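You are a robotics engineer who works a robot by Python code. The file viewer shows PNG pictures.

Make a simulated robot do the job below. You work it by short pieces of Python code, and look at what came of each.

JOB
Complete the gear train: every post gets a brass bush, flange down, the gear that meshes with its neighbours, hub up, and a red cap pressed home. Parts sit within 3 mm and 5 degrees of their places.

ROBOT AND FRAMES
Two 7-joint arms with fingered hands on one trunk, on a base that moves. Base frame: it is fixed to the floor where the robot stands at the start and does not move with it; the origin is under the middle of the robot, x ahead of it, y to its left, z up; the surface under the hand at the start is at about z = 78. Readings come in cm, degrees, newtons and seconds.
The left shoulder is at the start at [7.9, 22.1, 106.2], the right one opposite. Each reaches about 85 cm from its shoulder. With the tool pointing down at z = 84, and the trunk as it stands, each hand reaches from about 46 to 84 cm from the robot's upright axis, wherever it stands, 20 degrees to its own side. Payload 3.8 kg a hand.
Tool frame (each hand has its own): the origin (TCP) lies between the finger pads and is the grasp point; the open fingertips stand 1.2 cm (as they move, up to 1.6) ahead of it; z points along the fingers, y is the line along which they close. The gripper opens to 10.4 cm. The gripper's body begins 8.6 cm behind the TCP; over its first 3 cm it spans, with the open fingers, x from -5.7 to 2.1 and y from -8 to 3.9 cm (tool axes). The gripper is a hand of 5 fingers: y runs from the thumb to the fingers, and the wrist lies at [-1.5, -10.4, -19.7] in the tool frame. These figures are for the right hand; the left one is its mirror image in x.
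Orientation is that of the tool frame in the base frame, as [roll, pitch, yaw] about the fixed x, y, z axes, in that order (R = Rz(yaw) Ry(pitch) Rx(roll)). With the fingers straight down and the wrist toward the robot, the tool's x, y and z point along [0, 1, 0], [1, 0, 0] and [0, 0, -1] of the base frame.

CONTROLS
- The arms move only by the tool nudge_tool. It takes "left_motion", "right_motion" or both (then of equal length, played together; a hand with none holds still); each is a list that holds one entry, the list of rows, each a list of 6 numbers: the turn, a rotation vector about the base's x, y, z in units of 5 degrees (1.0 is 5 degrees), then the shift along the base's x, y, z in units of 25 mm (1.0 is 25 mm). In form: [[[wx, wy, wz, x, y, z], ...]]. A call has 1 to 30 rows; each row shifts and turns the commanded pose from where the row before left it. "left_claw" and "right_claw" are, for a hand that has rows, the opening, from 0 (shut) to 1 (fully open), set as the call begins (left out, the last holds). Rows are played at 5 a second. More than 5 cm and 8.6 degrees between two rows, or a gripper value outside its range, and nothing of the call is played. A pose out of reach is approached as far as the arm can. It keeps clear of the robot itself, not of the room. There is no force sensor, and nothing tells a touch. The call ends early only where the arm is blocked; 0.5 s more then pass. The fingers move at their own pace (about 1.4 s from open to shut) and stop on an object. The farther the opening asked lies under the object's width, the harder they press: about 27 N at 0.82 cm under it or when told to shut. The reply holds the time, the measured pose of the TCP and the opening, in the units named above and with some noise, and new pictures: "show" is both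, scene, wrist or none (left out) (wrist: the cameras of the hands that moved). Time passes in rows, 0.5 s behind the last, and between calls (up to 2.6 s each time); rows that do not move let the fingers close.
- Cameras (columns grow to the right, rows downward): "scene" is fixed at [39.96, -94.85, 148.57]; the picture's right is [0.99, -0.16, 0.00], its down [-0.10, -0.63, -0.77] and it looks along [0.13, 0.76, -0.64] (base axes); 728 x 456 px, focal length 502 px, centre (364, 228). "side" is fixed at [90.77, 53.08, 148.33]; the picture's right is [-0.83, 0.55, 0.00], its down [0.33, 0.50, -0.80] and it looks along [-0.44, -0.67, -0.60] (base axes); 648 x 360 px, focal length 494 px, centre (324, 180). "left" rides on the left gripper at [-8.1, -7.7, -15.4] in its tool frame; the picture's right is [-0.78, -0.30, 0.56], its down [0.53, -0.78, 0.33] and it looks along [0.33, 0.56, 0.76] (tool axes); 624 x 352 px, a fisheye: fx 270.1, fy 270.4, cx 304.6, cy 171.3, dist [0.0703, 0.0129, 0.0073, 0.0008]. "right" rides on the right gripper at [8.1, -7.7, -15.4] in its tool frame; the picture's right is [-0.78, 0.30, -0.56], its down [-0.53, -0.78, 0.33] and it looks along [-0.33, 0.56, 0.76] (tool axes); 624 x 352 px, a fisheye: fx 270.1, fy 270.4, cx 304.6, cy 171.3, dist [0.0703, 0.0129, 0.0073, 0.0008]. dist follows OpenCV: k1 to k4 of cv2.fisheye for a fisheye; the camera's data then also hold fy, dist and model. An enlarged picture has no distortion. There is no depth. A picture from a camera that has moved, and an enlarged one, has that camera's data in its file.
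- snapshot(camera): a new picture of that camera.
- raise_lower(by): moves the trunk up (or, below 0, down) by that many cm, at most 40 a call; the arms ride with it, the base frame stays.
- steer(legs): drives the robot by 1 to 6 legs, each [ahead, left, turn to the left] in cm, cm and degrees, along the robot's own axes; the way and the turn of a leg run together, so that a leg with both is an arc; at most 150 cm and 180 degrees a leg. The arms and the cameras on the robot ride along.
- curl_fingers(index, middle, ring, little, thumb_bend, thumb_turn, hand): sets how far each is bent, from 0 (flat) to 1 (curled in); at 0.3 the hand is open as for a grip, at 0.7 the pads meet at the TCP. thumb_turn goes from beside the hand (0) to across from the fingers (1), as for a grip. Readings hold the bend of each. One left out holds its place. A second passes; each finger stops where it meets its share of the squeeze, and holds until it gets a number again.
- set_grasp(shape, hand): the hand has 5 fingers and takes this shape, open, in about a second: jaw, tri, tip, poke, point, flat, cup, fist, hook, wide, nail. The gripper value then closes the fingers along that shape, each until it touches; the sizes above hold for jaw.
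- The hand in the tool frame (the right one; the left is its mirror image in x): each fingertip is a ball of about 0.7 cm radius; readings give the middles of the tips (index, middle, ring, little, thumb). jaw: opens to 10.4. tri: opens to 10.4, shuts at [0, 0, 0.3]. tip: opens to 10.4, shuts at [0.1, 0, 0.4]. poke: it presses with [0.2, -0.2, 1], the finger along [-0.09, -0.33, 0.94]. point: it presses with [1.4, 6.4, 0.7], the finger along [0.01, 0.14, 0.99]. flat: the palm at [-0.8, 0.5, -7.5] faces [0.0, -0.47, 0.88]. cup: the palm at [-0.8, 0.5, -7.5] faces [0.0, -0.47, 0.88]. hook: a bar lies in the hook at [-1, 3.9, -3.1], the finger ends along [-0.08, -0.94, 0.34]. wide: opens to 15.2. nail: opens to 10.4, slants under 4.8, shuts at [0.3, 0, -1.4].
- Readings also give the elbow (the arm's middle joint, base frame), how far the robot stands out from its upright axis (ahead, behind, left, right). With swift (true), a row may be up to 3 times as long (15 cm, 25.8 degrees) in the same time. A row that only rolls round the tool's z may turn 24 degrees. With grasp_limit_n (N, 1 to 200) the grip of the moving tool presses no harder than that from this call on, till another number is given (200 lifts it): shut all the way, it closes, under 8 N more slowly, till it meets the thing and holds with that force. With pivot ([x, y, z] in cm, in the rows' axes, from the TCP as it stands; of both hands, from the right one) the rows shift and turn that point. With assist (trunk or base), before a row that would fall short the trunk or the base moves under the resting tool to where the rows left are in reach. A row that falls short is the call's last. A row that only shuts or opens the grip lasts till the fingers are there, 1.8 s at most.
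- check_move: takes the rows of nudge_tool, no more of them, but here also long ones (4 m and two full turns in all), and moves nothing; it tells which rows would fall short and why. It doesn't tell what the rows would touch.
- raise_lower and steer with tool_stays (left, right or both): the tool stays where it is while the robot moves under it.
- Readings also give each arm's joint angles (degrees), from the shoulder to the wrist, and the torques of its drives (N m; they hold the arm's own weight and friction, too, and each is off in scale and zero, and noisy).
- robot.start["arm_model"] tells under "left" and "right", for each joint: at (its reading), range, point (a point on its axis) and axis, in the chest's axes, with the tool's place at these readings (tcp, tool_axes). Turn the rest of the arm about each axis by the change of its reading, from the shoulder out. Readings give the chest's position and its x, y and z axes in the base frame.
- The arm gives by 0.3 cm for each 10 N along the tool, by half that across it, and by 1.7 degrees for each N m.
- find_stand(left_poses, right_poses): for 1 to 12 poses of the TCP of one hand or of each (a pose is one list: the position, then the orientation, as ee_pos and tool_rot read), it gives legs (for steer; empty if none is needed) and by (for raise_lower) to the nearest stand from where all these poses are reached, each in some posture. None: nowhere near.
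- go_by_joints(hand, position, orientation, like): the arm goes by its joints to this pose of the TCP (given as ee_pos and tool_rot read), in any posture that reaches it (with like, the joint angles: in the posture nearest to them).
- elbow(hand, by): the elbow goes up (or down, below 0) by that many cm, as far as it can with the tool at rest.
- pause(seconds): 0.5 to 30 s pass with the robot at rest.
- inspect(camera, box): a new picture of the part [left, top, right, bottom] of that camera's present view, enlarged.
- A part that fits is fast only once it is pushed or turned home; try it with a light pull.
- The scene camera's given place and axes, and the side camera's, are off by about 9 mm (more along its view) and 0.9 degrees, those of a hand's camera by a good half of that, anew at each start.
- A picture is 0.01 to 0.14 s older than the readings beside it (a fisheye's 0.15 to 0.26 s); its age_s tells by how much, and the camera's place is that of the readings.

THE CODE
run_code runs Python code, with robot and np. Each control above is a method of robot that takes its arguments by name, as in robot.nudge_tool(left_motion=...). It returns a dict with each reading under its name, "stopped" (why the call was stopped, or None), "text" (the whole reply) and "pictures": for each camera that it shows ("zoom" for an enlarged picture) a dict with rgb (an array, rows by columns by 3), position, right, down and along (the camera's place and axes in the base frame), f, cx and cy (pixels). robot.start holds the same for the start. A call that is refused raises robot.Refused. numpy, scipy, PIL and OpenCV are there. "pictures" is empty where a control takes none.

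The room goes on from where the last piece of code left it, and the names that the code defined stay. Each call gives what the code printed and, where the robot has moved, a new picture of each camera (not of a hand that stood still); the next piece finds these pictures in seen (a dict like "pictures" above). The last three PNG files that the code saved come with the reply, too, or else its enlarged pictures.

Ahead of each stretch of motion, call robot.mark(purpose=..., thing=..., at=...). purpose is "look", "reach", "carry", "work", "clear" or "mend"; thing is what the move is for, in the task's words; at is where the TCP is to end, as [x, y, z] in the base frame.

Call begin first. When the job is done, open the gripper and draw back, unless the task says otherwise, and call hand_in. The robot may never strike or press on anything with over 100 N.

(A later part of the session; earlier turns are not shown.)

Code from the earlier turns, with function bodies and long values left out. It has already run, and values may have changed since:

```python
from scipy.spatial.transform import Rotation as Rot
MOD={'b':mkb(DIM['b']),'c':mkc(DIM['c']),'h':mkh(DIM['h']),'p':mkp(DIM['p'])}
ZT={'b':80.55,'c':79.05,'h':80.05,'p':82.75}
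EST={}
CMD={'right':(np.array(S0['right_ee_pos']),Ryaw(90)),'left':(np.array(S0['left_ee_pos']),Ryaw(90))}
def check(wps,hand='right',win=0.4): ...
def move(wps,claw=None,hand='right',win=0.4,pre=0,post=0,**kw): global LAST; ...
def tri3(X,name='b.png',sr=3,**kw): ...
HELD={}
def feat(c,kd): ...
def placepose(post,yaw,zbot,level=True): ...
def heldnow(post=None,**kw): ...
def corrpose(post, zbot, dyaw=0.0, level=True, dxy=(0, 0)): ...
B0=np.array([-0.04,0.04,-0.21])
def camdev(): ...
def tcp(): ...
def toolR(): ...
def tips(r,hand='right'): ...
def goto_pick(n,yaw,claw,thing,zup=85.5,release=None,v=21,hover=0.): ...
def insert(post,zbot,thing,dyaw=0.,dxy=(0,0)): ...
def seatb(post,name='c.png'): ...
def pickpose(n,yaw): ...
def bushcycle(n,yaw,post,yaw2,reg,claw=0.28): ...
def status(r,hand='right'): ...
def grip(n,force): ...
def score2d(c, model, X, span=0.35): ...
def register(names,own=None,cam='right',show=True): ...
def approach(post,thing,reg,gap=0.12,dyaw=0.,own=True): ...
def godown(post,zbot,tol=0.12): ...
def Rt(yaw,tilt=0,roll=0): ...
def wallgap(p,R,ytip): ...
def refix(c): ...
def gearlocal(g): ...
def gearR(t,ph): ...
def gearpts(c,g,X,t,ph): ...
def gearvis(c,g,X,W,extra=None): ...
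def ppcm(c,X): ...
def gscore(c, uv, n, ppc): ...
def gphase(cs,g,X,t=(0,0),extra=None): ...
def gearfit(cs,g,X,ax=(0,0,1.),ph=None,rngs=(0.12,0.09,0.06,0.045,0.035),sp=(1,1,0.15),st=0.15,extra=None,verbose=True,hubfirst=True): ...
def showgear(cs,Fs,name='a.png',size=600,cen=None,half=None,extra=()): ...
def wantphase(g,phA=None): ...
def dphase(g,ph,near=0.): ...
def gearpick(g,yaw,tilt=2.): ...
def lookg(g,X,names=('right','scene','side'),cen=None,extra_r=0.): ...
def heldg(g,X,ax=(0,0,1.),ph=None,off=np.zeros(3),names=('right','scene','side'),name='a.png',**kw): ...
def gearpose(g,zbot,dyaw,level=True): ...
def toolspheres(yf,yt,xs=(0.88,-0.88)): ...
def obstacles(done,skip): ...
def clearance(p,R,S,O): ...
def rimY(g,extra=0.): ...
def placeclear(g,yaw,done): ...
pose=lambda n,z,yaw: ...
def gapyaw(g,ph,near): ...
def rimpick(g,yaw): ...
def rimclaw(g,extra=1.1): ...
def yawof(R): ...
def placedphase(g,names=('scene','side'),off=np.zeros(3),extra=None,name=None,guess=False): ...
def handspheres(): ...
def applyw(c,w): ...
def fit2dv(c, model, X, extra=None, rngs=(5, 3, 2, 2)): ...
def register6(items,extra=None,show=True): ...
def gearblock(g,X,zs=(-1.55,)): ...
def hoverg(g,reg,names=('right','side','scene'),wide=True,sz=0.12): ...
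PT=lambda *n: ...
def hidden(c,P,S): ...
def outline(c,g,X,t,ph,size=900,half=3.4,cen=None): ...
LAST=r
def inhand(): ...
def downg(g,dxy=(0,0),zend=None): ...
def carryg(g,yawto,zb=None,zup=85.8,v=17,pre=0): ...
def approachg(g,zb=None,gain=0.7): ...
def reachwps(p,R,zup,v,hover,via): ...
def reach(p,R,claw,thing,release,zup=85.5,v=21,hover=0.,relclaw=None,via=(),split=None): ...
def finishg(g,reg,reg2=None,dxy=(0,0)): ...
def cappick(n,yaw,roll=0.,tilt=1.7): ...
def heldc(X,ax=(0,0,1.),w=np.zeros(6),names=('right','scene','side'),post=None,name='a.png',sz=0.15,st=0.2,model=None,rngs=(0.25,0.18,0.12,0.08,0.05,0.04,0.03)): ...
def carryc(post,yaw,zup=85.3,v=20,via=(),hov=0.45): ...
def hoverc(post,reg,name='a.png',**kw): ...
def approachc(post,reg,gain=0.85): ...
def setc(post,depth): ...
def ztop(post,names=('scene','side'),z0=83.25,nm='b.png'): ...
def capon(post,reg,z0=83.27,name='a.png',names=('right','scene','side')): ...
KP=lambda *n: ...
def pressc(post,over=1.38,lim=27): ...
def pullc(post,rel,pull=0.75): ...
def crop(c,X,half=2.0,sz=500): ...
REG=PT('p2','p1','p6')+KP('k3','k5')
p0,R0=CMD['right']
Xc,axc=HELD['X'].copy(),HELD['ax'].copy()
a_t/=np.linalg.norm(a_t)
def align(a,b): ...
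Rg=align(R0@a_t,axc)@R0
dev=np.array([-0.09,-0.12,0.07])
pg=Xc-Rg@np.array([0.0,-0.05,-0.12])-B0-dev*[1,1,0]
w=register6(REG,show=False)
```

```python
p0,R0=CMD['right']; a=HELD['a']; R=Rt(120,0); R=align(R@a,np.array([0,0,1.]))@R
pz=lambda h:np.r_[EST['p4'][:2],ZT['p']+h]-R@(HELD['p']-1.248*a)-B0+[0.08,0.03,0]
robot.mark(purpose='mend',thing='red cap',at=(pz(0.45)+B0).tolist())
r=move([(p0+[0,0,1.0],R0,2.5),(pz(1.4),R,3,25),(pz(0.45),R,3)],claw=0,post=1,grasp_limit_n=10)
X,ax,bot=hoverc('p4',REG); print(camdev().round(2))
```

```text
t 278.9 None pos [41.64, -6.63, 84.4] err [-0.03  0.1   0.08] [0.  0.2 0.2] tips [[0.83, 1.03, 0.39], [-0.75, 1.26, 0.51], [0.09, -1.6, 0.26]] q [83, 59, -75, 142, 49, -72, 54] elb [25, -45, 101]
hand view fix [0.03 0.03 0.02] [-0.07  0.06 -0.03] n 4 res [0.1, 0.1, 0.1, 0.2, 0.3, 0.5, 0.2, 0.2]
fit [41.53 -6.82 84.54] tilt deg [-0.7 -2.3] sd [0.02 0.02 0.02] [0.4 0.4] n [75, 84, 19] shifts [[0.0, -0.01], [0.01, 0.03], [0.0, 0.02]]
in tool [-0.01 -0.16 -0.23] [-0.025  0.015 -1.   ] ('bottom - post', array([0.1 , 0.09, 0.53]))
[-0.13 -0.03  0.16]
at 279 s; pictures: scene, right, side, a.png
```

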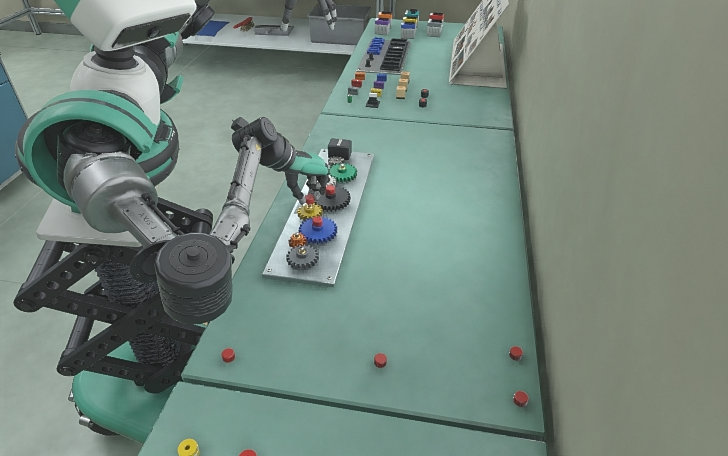

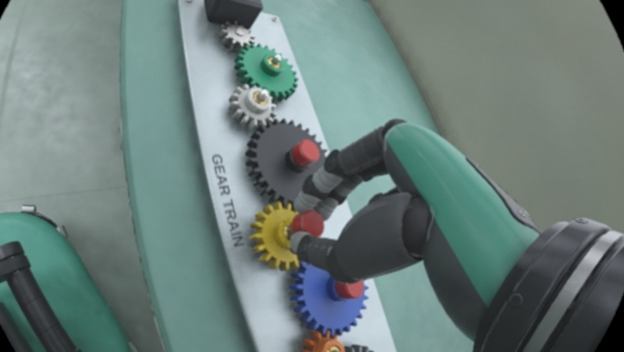

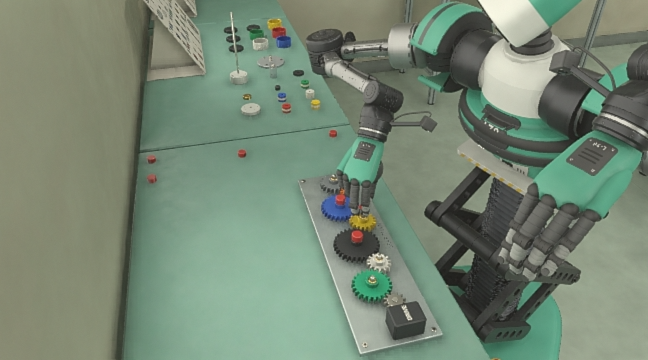

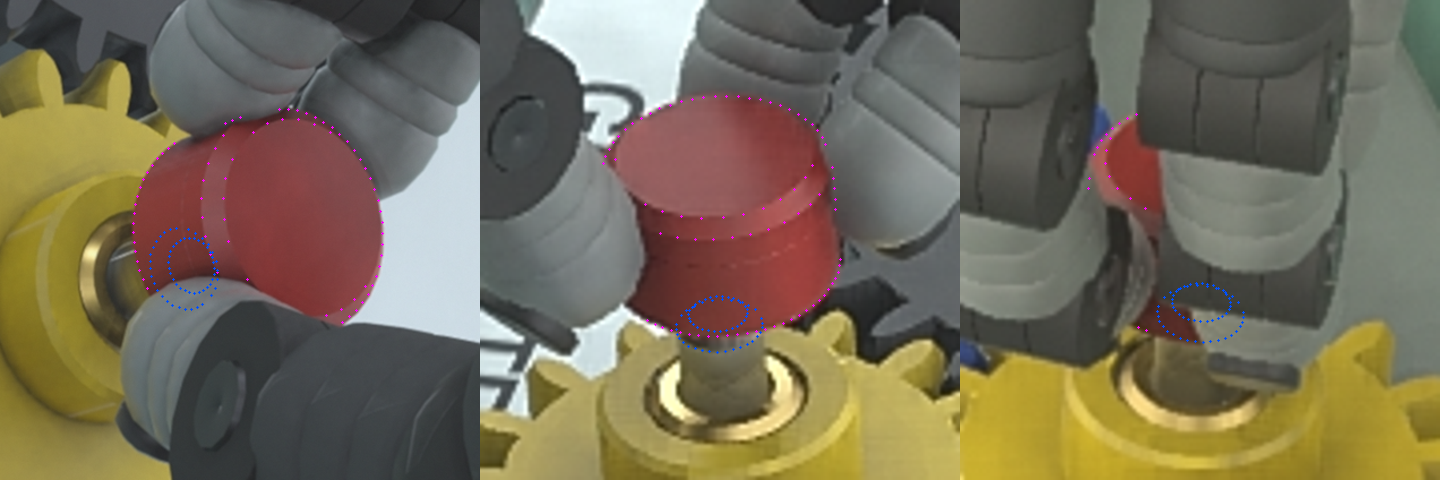

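```python
X,ax,bot=approachc('p4',REG); print(camdev().round(2))
e=np.linalg.norm((bot-EST['p4'])[:2])
if e<0.16 and ax[2]>np.cos(np.radians(2.5)):
    setc('p4',0.6); X,ax,bot=hoverc('p4',REG); print(camdev().round(2))
```

```text
t 280.0 None pos [41.6, -6.81, 84.05] err [ 0.   -0.05  0.13] [-0.   0.3  0.1] tips [[0.83, 1.03, 0.39], [-0.75, 1.26, 0.51], [0.09, -1.6, 0.26]] q [84, 57, -76, 141, 50, -74, 54] elb [25, -45, 100]
hand view fix [0.09 0.02 0.07] [-0.09 -0.06 -0.11] n 4 res [0.2, 0.3, 0.2, 0.2, 0.3, 0.4, 0.5, 0.2]
fit [41.44 -6.9  84.08] tilt deg [ 0.5 -0. ] sd [0.02 0.02 0.02] [0.4 0.4] n [76, 86, 20] shifts [[-0.01, -0.0], [0.03, 0.02], [-0.03, 0.02]]
in tool [-0.05 -0.21 -0.16] [-0.029  0.023 -0.999] ('bottom - post', array([-0.01, -0.04,  0.07]))
[-0.02  0.06  0.19]
t 281.3 None pos [41.47, -6.92, 83.26] err [-0.14 -0.2   0.  ] [-0.   0.3  0.1] tips [[0.96, 1.11, 0.44], [-0.75, 1.26, 0.51], [0.09, -1.6, 0.26]] q [83, 57, -77, 141, 48, -74, 54] elb [25, -45, 100]
hand view fix [-0.02  0.02  0.01] [-0.18  0.06  0.11] n 4 res [0.2, 0.1, 0.0, 0.2, 0.0, 0.2, 0.1, 0.2]
fit [41.46 -6.9  83.47] tilt deg [ 1.  -1.1] sd [0.02 0.02 0.03] [0.4 0.4] n [77, 86, 17] shifts [[0.01, -0.01], [-0.01, 0.06], [-0.0, 0.04]]
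in tool [-0.08 -0.22 -0.22] [-0.05   0.02  -0.999] ('bottom - post', array([-0.  , -0.01, -0.54]))
[ 0.04 -0.12  0.02]
at 281 s; pictures: scene, right, side, b.png, a.png
```

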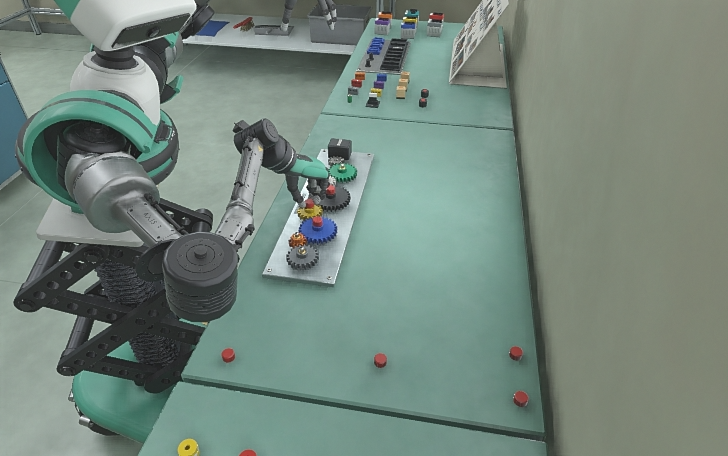

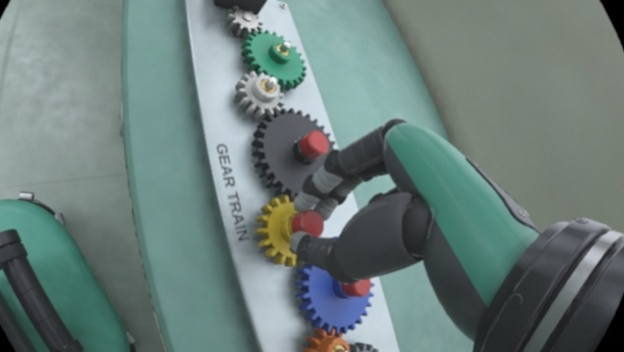

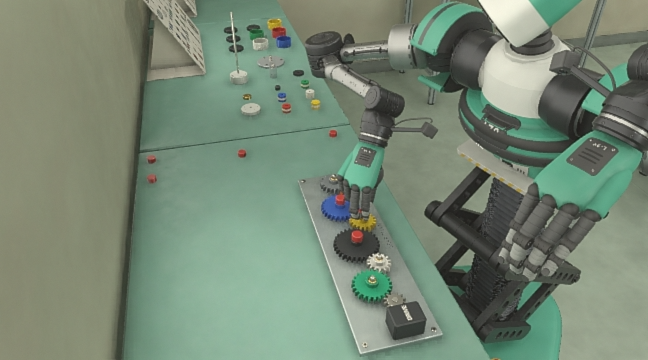

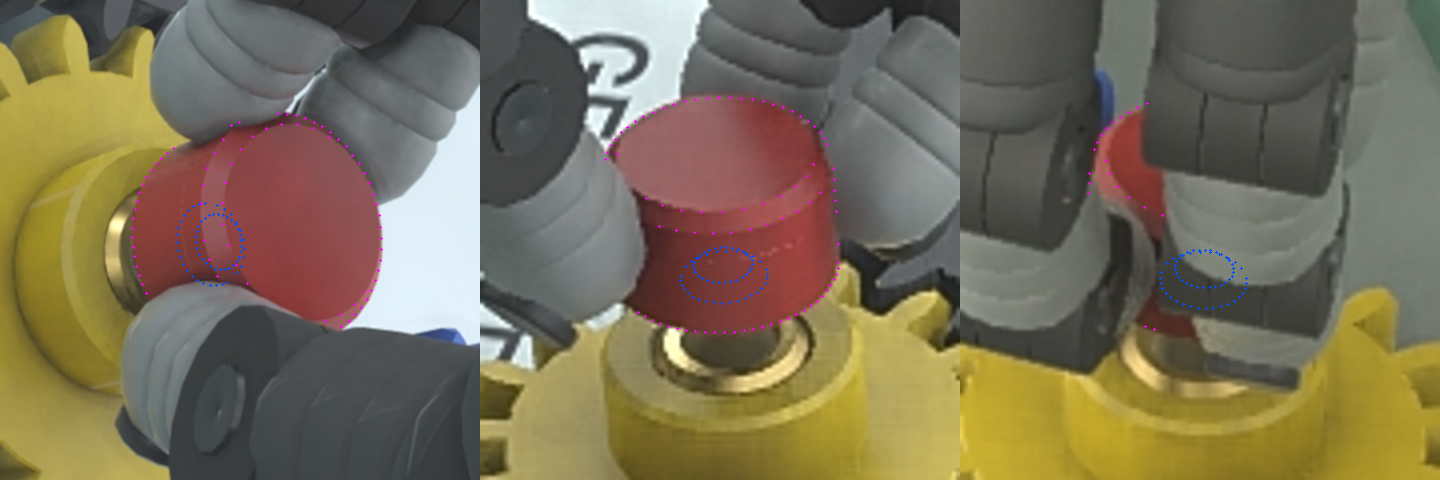

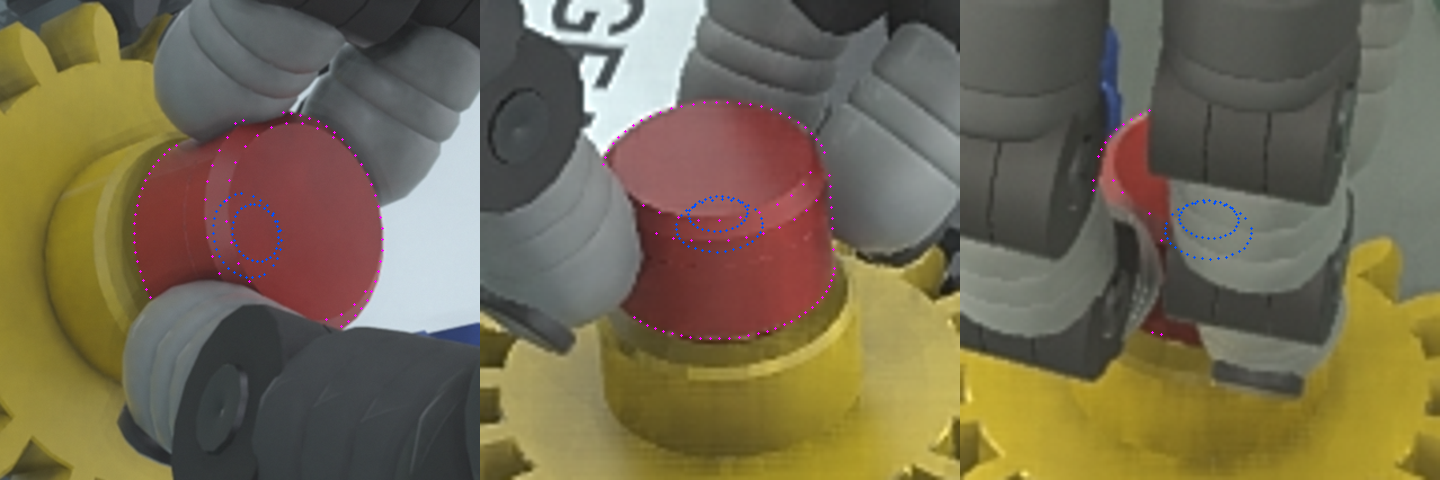

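```python
X=pressc('p4',over=1.2,lim=14)
```

```text
t 283.2 None pos [41.53, -6.79, 82.81] err [-0.08 -0.07  1.  ] [ 0.1 -0.1  0.3] tips [[0.9, 0.85, 0.48], [-0.83, 1.23, 0.37], [0.09, -1.6, 0.26]] q [82, 57, -77, 140, 46, -73, 54] elb [25, -45, 100]
[4.32, 3.4, 1.09, -0.15, 0.13, -0.58, -0.14]
hand view fix [0.01 0.05 0.01] [-0.17  0.01 -0.09] n 3 res [0.1, 0.1, 0.0, 0.2, 0.1, 0.1]
fit [41.43 -6.85 83.24] tilt deg [-0.  -0.2] sd [0.02 0.02 0.03] [0.3 0.4] n [80, 93, 24] shifts [[-0.01, -0.0], [0.03, 0.02], [-0.01, 0.01]]
in tool [-0.06 -0.2  -1.43] [-0.028  0.013 -1.   ] ('bottom - post', array([-0.01,  0.01, -0.77]))
camdev [-0.12 -0.05  0.91]
at 283 s; pictures: scene, right, side, a.png
```

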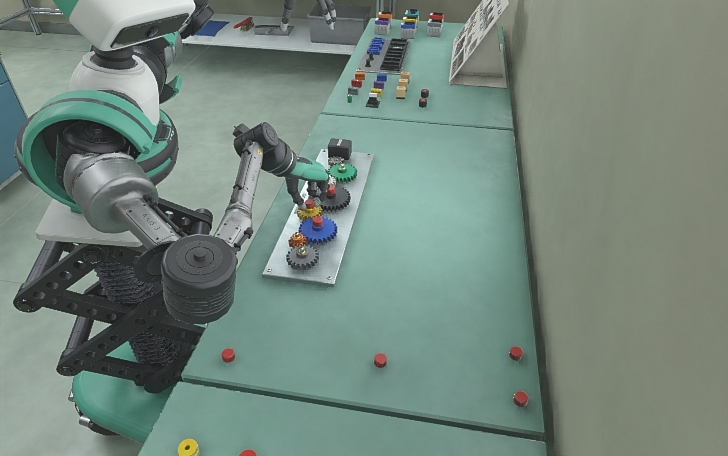

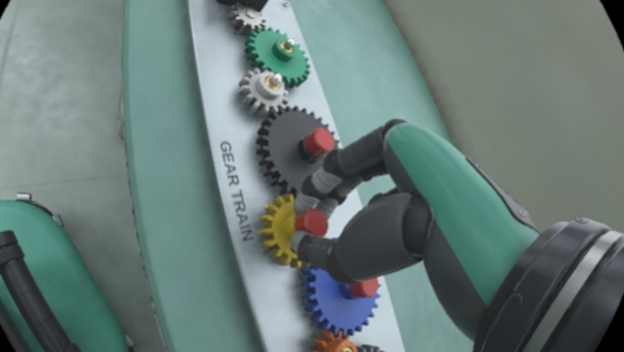

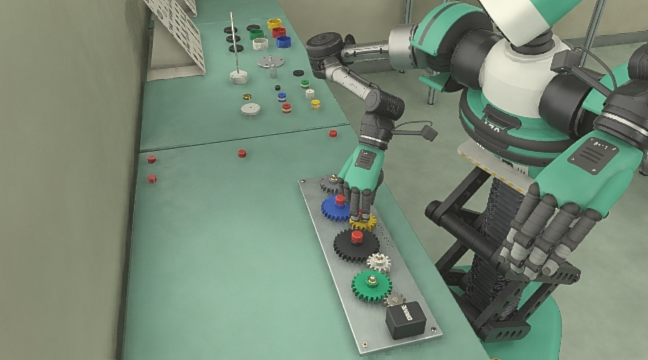

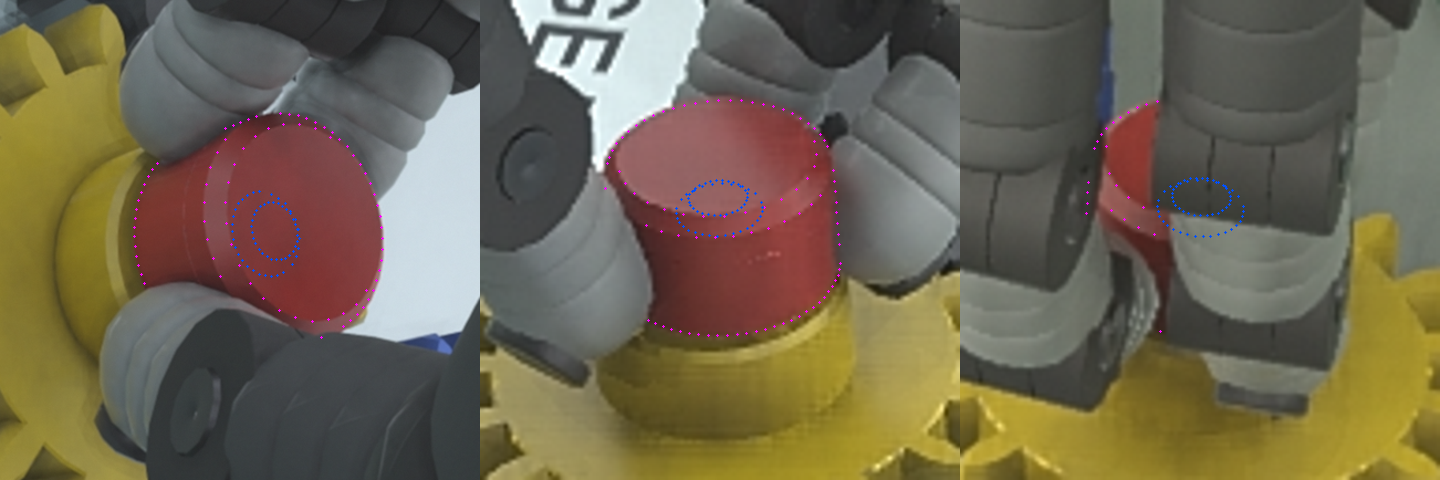

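```python
def pullc(post,rel,pull=0.75,lim=3):
    p0,R0=CMD['right']
    robot.mark(purpose='work',thing='red cap',at=(p0+B0+[0,0,rel+pull]).tolist())
    r=move([(p0+[0,0,rel],R0,2.0),(p0+[0,0,rel+pull],R0,1.3)],claw=0,post=1,grasp_limit_n=lim,win=0.2); print(r['right_joint torques'])
    X,ax,bot=capon(post,REG,name='b.png'); print('camdev',camdev().round(2)); return X
p0,R0=CMD['right']
robot.mark(purpose='work',thing='red cap',at=(p0+B0+[0,0,1.55]).tolist())
move([(p0+[0,0,0.7],R0,3.0)])
X=pullc('p4',0.2,0.65)
```

```text
t 284.4 None pos [41.55, -6.89, 82.83] err [-0.06 -0.17  0.32] [0.1 0.2 0.3] tips [[0.9, 0.85, 0.48], [-0.83, 1.33, 0.46], [0.09, -1.6, 0.26]] q [82, 57, -77, 140, 47, -73, 54] elb [25, -45, 100]
t 285.9 None pos [41.6, -6.93, 83.34] err [-0.01 -0.21 -0.02] [-0.   0.3  0.2] tips [[0.89, 1.11, 0.48], [-0.86, 1.39, 0.49], [0.09, -1.69, 0.32]] q [82, 57, -76, 141, 48, -74, 54] elb [25, -45, 100]
[12.47, 2.22, 7.87, 1.8, -1.29, 0.52, 0.02]
hand view fix [0.06 0.07 0.09] [-0.19  0.01 -0.16] n 4 res [0.2, 0.3, 0.1, 0.0, 0.2, 0.4, 0.4, 0.2]
fit [41.43 -6.86 83.25] tilt deg [-0.1 -0.2] sd [0.02 0.02 0.03] [0.4 0.4] n [79, 88, 19] shifts [[-0.01, -0.0], [0.02, 0.02], [-0.03, 0.01]]
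in tool [-0.02 -0.23  0.11] [-0.026  0.013 -1.   ] ('bottom - post', array([-0.01,  0.01, -0.76]))
camdev [ 0.08 -0.04  0.12]
at 286 s; pictures: scene, right, side, b.png
```

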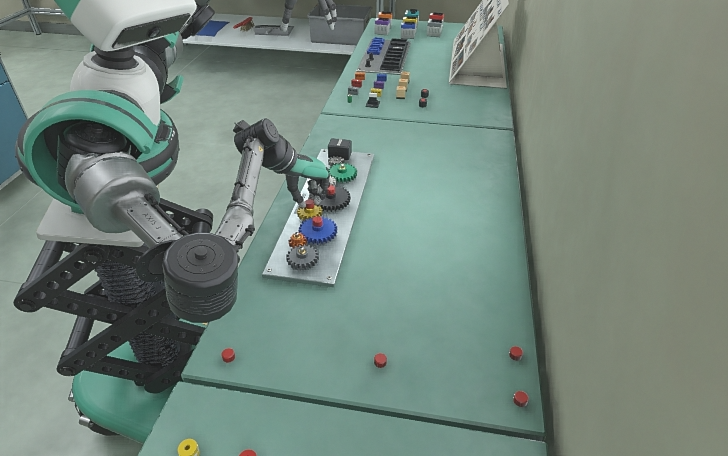

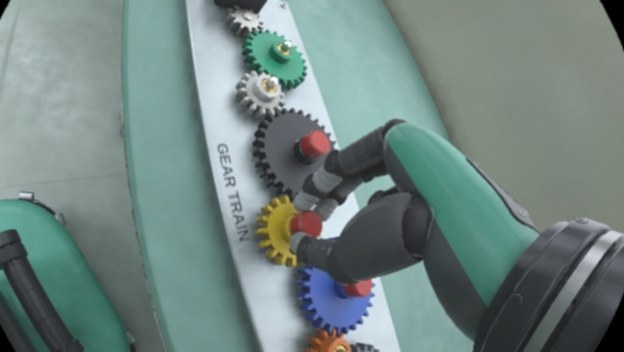

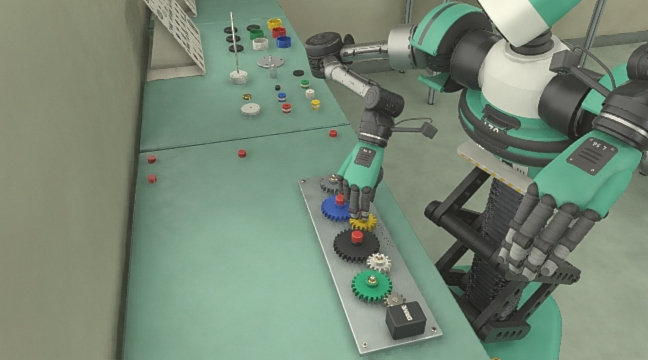

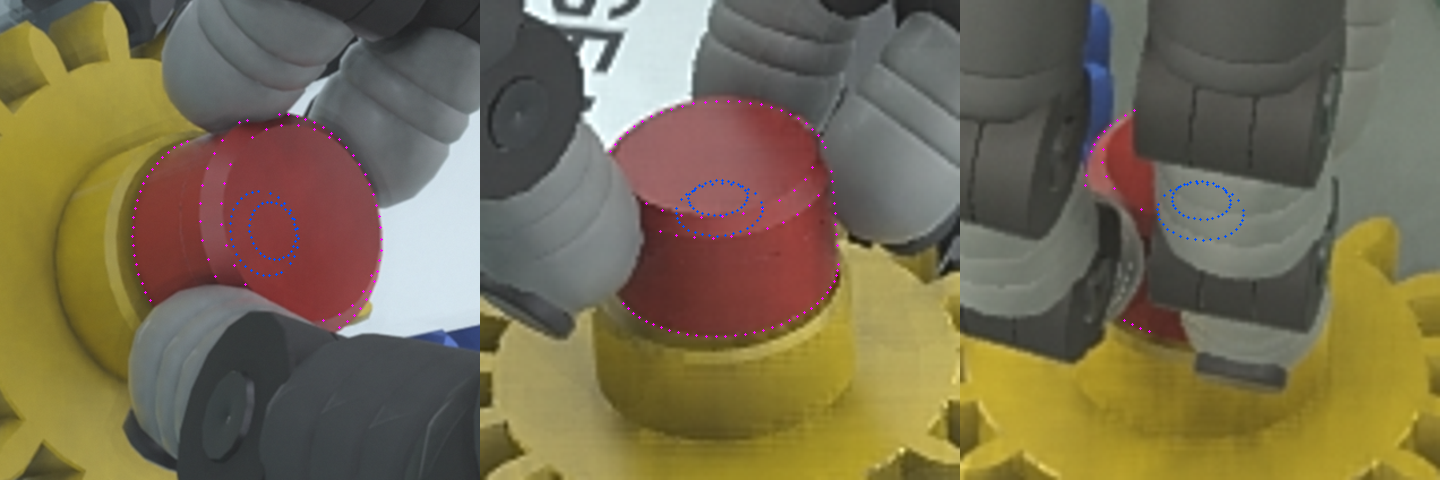

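```python
EST['k4']=np.r_[EST['p4'][:2],83.24]
for yaw in (140,135,130,120):
    p,R=cappick('c1',yaw); n,t=check(reachwps(p,R,86.0,21,0.,())); print(yaw,n,t[:200])
    if 'every row' in t: break
reach(p,R,0.33,'red cap','red cap',relclaw=0.33,zup=86.0)
print(camdev().round(2))
def capz(post,name='a.png',names=('scene','side')):
    keep=dict(HELD); X,ax,bot=heldc(np.r_[EST[post][:2],83.24],names=names,sz=0.3,st=0.01,name=name,post=post,rngs=(0.12,0.08,0.05,0.04,0.03)); HELD.update(keep); return X
for k in ('p3','p5','p4'): capz(k)
tri3(EST['c1'],items=[(MOD['c'],EST['c1'])])
```

```text
140 17 every row is in reach
t 287.8 None pos [41.66, -6.78, 83.43] err [ 0.05 -0.06  0.07] [-0.   0.3  0.2] tips [[0.96, 2.4, 0.39], [-0.9, 2.44, 0.41], [0.0, -2.62, 0.43]] q [82, 57, -76, 140, 49, -74, 54] elb [25, -45, 100]
t 291.7 None pos [50.0, -46.77, 79.32] err [-0.13  0.01  0.21] [-0.3  0.3 -0.4] tips [[0.96, 2.4, 0.39], [-0.9, 2.44, 0.41], [0.05, -2.49, 0.36]] q [72, 87, -69, 84, 125, -59, -66] elb [12, -51, 105]
[-0.28  0.18  0.24]
fit [46.54 -2.08 83.22] tilt deg [ 0.  -0.9] sd [0.03 0.04 0.04] [0.4 0.4] n [107, 78] shifts [[0.0, 0.01], [0.01, 0.0]]
in tool [31.49 32.05 -3.16] [-0.01   0.017 -1.   ] ('bottom - post', array([ 0.01,  0.05, -0.79]))
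fit [ 42.7  -13.23  83.22] tilt deg [-0.2 -0.5] sd [0.03 0.04 0.04] [0.4 0.4] n [109, 104] shifts [[-0.01, 0.01], [-0.0, 0.01]]
in tool [27.26 21.04 -3.49] [-0.003  0.02  -1.   ] ('bottom - post', array([ 0.03,  0.03, -0.79]))
fit [41.46 -6.85 83.22] tilt deg [-0. -0.] sd [0.03 0.04 0.04] [0.4 0.4] n [104, 109] shifts [[-0.0, 0.01], [0.0, 0.0]]
in tool [32.31 25.13 -3.37] [-0.     0.029 -1.   ] ('bottom - post', array([ 0.02,  0.01, -0.79]))
at 292 s; pictures: scene, right, side, a.png, b.png
```

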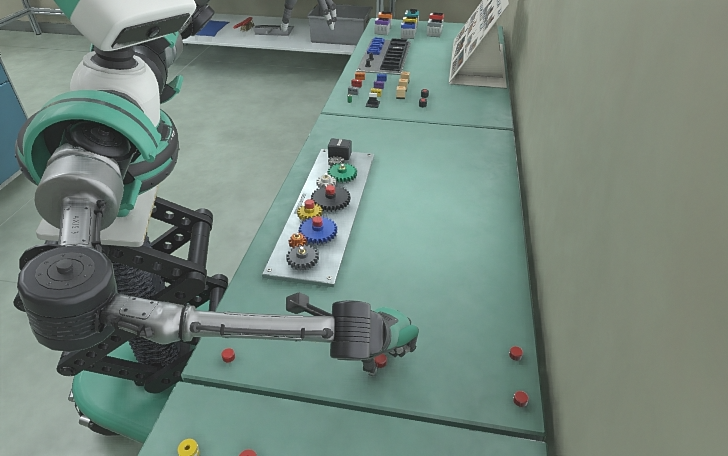

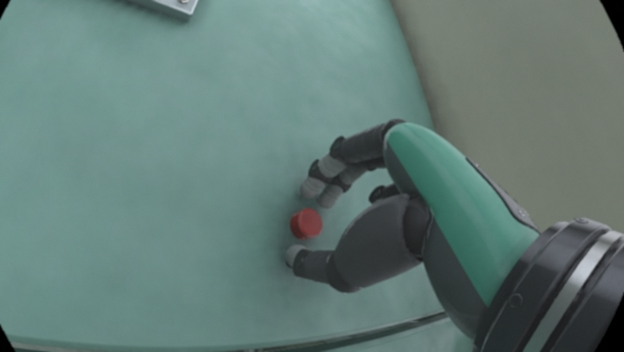

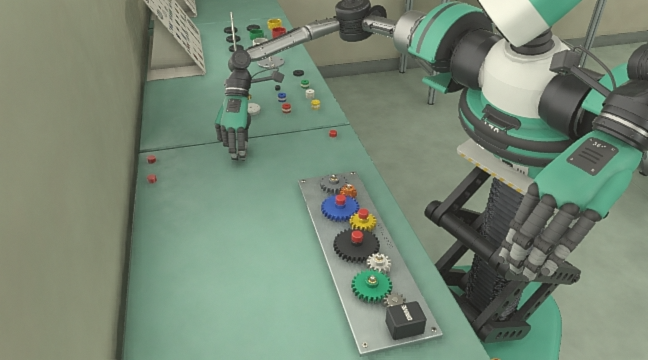

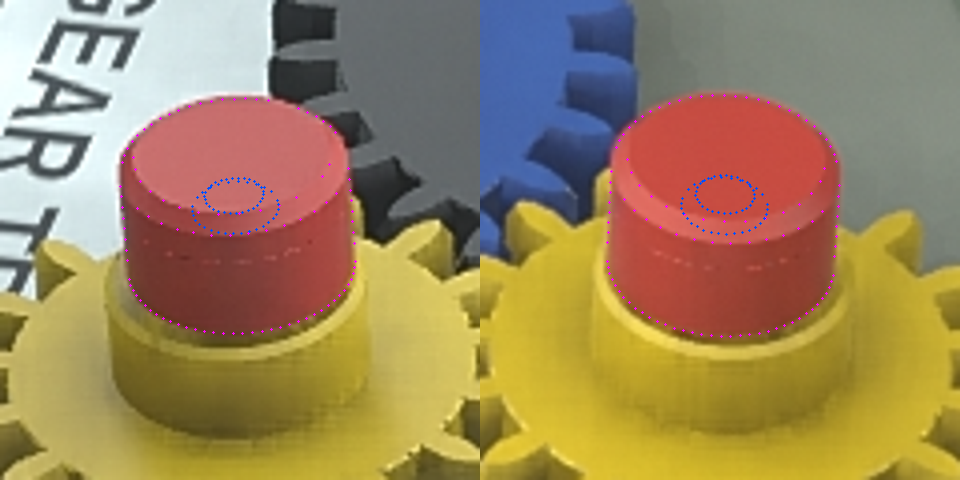

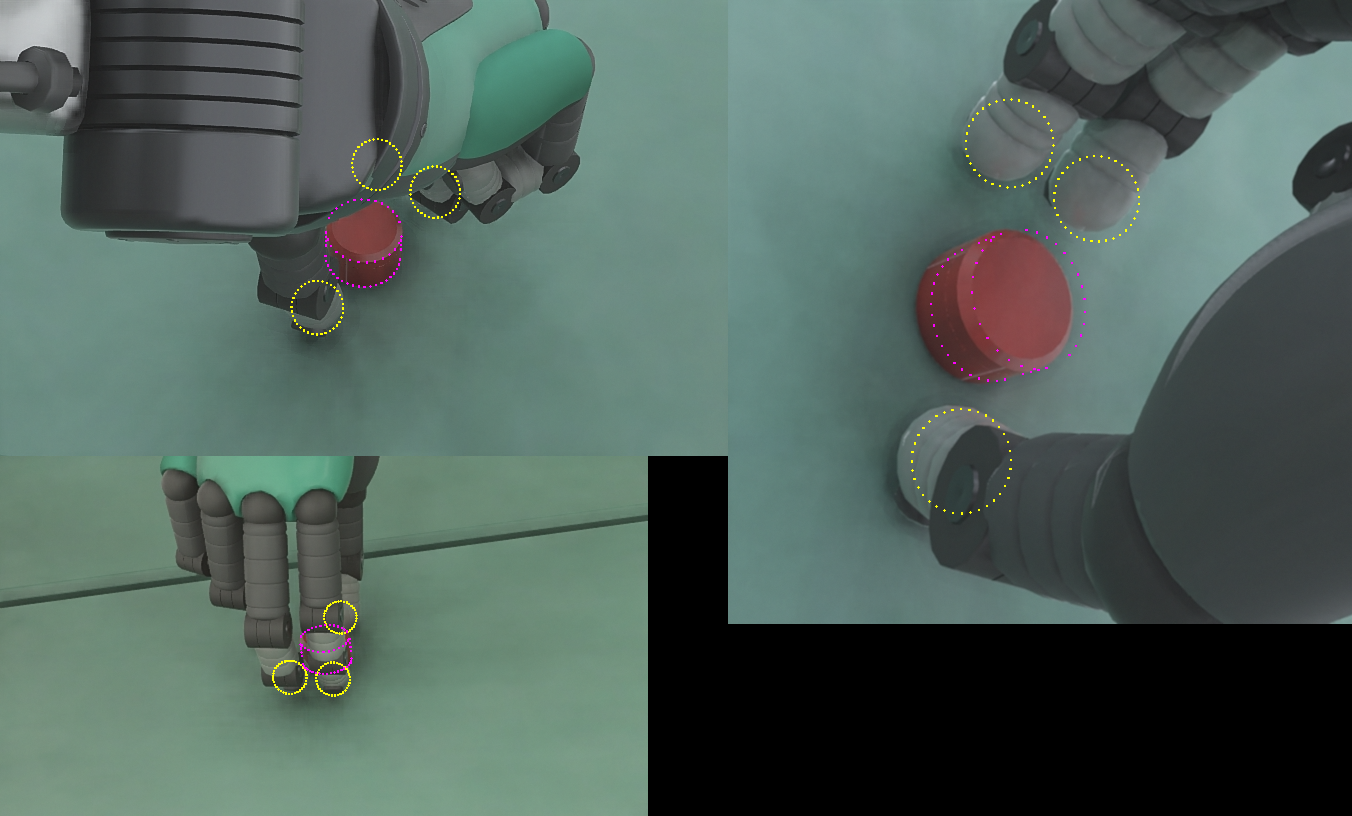

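```python
for k in ('k3','k4','k5'): EST[k][2]=83.225
move([],claw=0,pre=3,grasp_limit_n=10)
X,ax,bot=heldc(EST['c1'],sz=0.05,st=0.03,name='b.png')
print(X-EST['c1'])
assert np.linalg.norm(X-EST['c1'])<0.4 and ax[2]>0.995
carryc('p6',155,zup=85.9)
REG=PT('p2','p1','p7')+KP('k3','k4','k5')
register6(REG)
X,ax,bot=hoverc('p6',REG)
```

```text
t 293.6 None pos [50.0, -46.76, 79.27] err [-0.13  0.02  0.16] [-0.2  0.1 -0.2] tips [[0.94, 1.25, 0.47], [-0.91, 1.46, 0.37], [0.03, -1.61, 0.24]] q [72, 87, -69, 84, 125, -59, -66] elb [12, -51, 105]
fit [ 50.05 -46.7   79.3 ] tilt deg [-0.1  0.7] sd [0.02 0.02 0.03] [0.4 0.4] n [73, 54, 16] shifts [[-0.03, -0.0], [0.08, -0.0], [-0.03, -0.01]]
in tool [ 0.12  0.01 -0.2 ] [ 0.009  0.037 -0.999] 
[-0.06723047  0.05418575 -0.02361712]
t 297.3 None pos [38.08, -16.69, 84.42] err [-0.16 -0.1   0.16] [-0.2  0.  -0.4] tips [[0.94, 1.25, 0.47], [-0.89, 1.31, 0.29], [0.03, -1.61, 0.24]] q [69, 87, -60, 139, 96, -50, -17] elb [12, -51, 105]
   p2 [0.24 0.22] res 0.004 0.9
   p1 [0.29 0.26] res 0.004 0.88
   p7 [0.11 0.04] res 0.004 0.93
   k3 [0.22 0.17] res 0.008 1.0
   k4 [0.16 0.15] res 0.008 0.98
hand view fix [-0.    0.08  0.08] [-0.03 -0.05 -0.09] n 5 res [0.2, 0.3, 0.1, 0.1, 0.0, 0.1, 0.0, 0.0, 0.2, 0.5]
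hand view fix [-0.    0.08  0.08] [-0.03 -0.05 -0.09] n 5 res [0.2, 0.3, 0.1, 0.1, 0.0, 0.1, 0.0, 0.0, 0.2, 0.5]
fit [ 38.12 -16.57  84.48] tilt deg [-0.4  0.2] sd [0.02 0.02 0.03] [0.4 0.4] n [72, 60, 14] shifts [[-0.02, -0.01], [0.05, 0.0], [-0.04, -0.01]]
in tool [ 0.11 -0.03 -0.22] [ 0.017  0.037 -0.999] ('bottom - post', array([-0.01, -0.04,  0.47]))
at 297 s; pictures: scene, right, side, b.png, a.png
```

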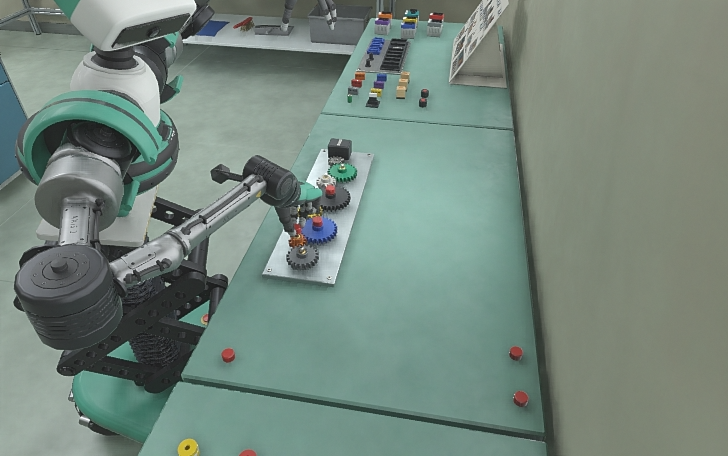

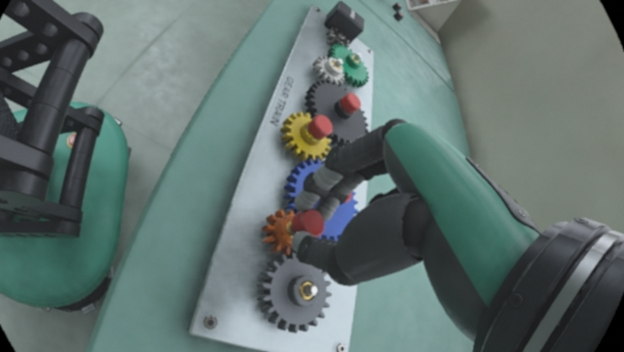

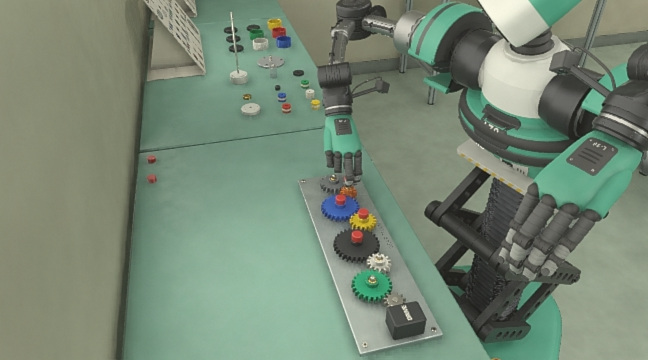

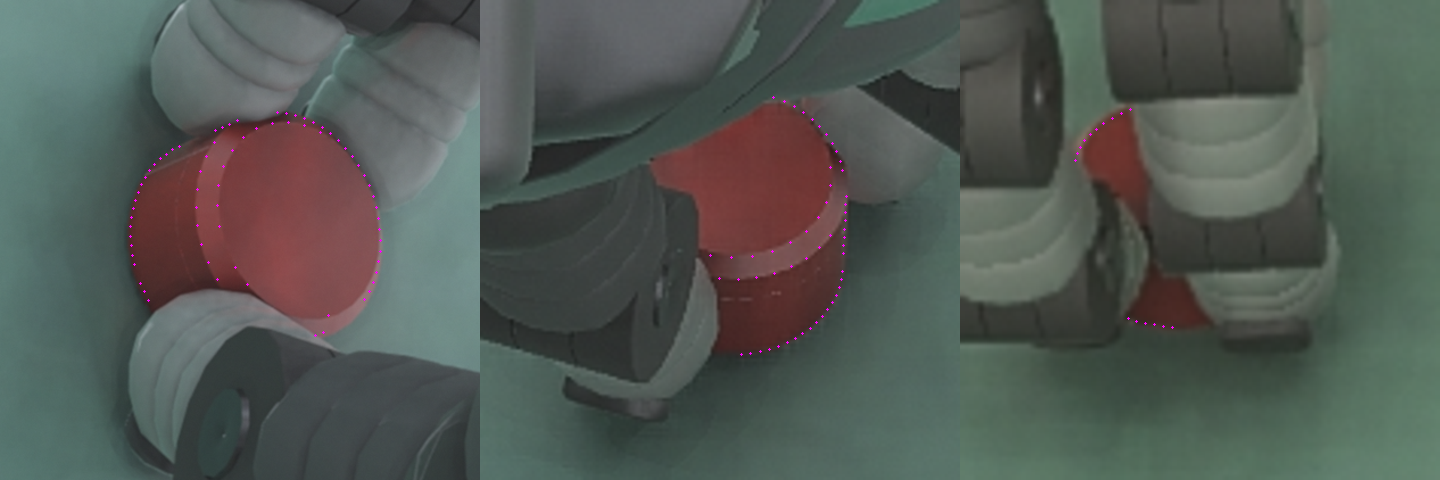

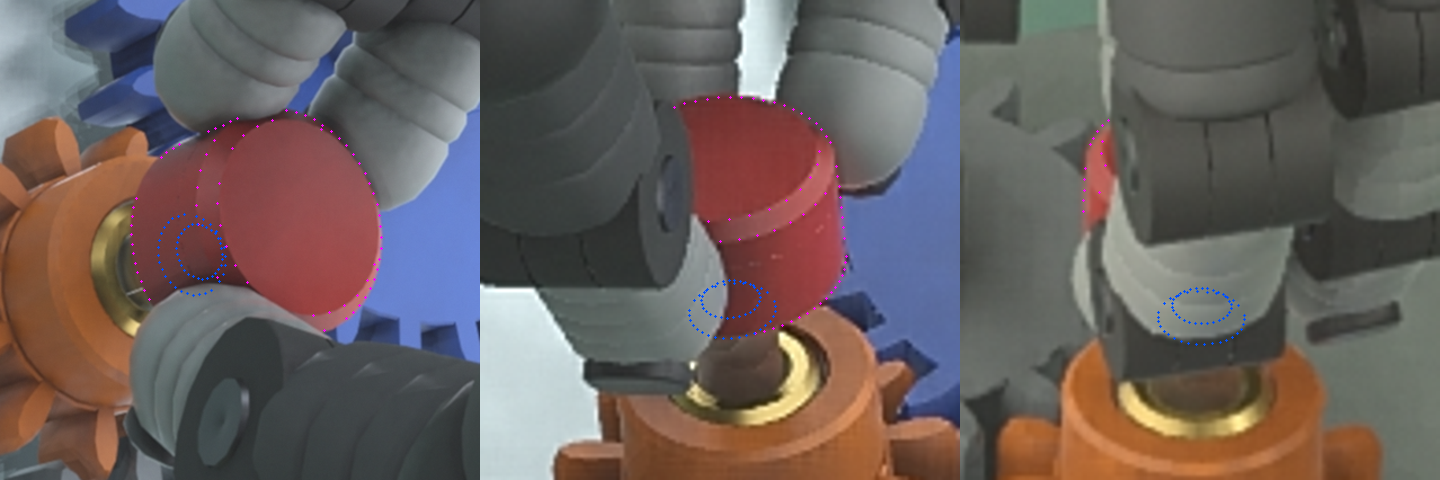

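```python
setc('p6',0.6); X,ax,bot=hoverc('p6',REG); print(camdev().round(2))
```

```text
t 298.7 None pos [38.2, -16.58, 83.47] err [-0.05 -0.03  0.27] [-0.1 -0.2 -0.4] tips [[0.89, 1.09, 0.29], [-0.8, 1.34, 0.32], [-0.14, -1.56, 0.31]] q [68, 87, -61, 138, 95, -49, -18] elb [12, -51, 105]
hand view fix [-0.07 -0.    0.03] [-0.01 -0.04 -0.07] n 6 res [0.2, 0.3, 0.2, 0.2, 0.2, 0.4, 0.0, 0.0, 0.2, 0.6, 0.1, 0.3]
fit [ 38.32 -16.57  83.8 ] tilt deg [ 5.  -1.3] sd [0.02 0.02 0.03] [0.3 0.4] n [72, 57, 21] shifts [[-0.01, -0.01], [0.02, -0.0], [-0.03, -0.0]]
in tool [-0.07  0.03 -0.6 ] [-0.078  0.054 -0.995] ('bottom - post', array([ 0.07, -0.01, -0.21]))
[-0.18  0.18  0.42]
at 299 s; pictures: scene, right, side, a.png
```

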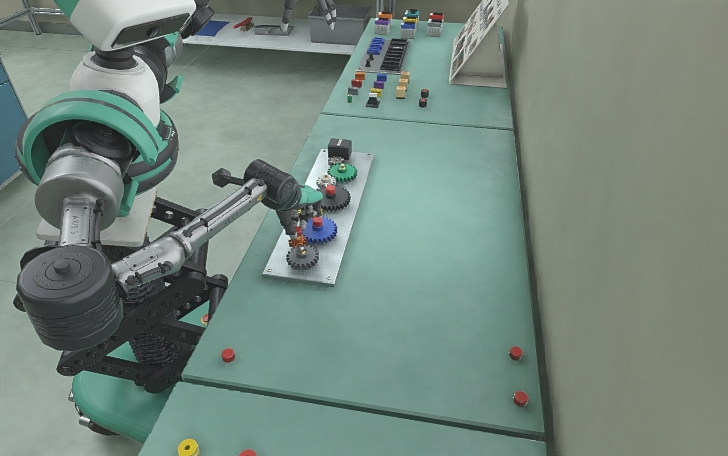

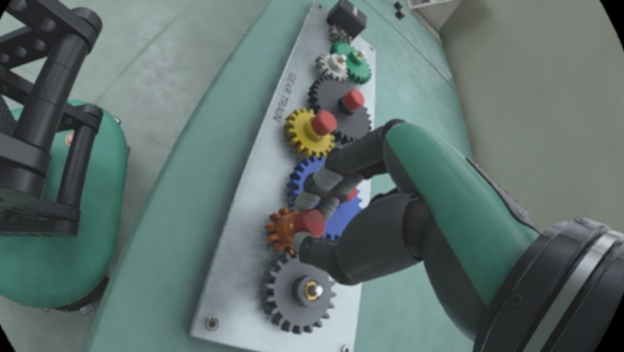

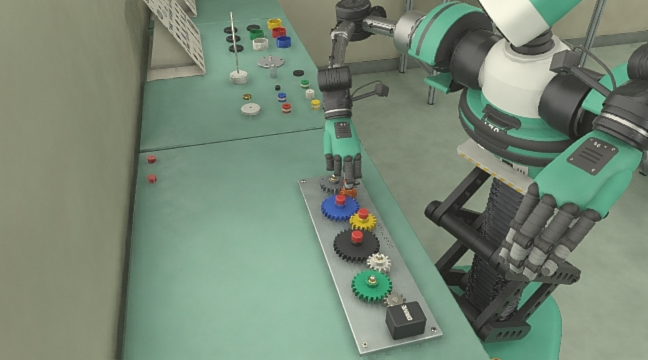

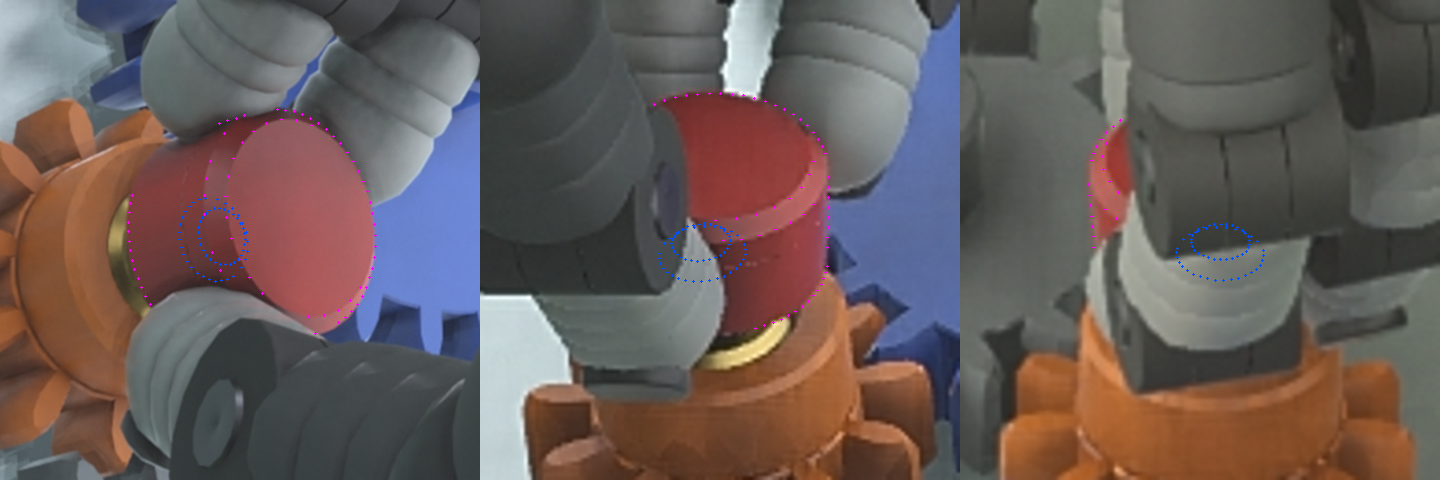

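```python
p0,R0=CMD['right']
robot.mark(purpose='carry',thing='red cap',at=(p0+B0+[-0.16,0,0]).tolist())
move([(p0+[-0.16,0.01,0.15],R0,0.7),(p0+[-0.16,0.01,0.0],R0,0.8)],post=1,win=0.2)
X,ax,bot=capon('p6',REG,z0=83.5); print(camdev().round(2))
```

```text
t 299.8 None pos [38.07, -16.64, 83.36] err [-0.02 -0.1   0.16] [-0.2  0.  -0.3] tips [[0.91, 1.18, 0.45], [-0.8, 1.34, 0.32], [-0.03, -1.45, 0.27]] q [68, 87, -61, 139, 95, -49, -18] elb [12, -51, 105]
hand view fix [-0.03 -0.05 -0.05] [-0.01  0.02  0.02] n 6 res [0.3, 0.3, 0.2, 0.3, 0.1, 0.0, 0.3, 0.2, 0.1, 0.3, 0.2, 0.0]
fit [ 38.1  -16.55  83.52] tilt deg [-1.5  0.5] sd [0.02 0.02 0.03] [0.4 0.5] n [56, 61, 19] shifts [[-0.01, -0.0], [0.01, -0.0], [-0.01, -0.01]]
in tool [-0.02  0.01 -0.32] [ 0.036  0.034 -0.999] ('bottom - post', array([-0.  , -0.03, -0.49]))
[-0.12  0.06  0.12]
at 300 s; pictures: scene, side, a.png
```

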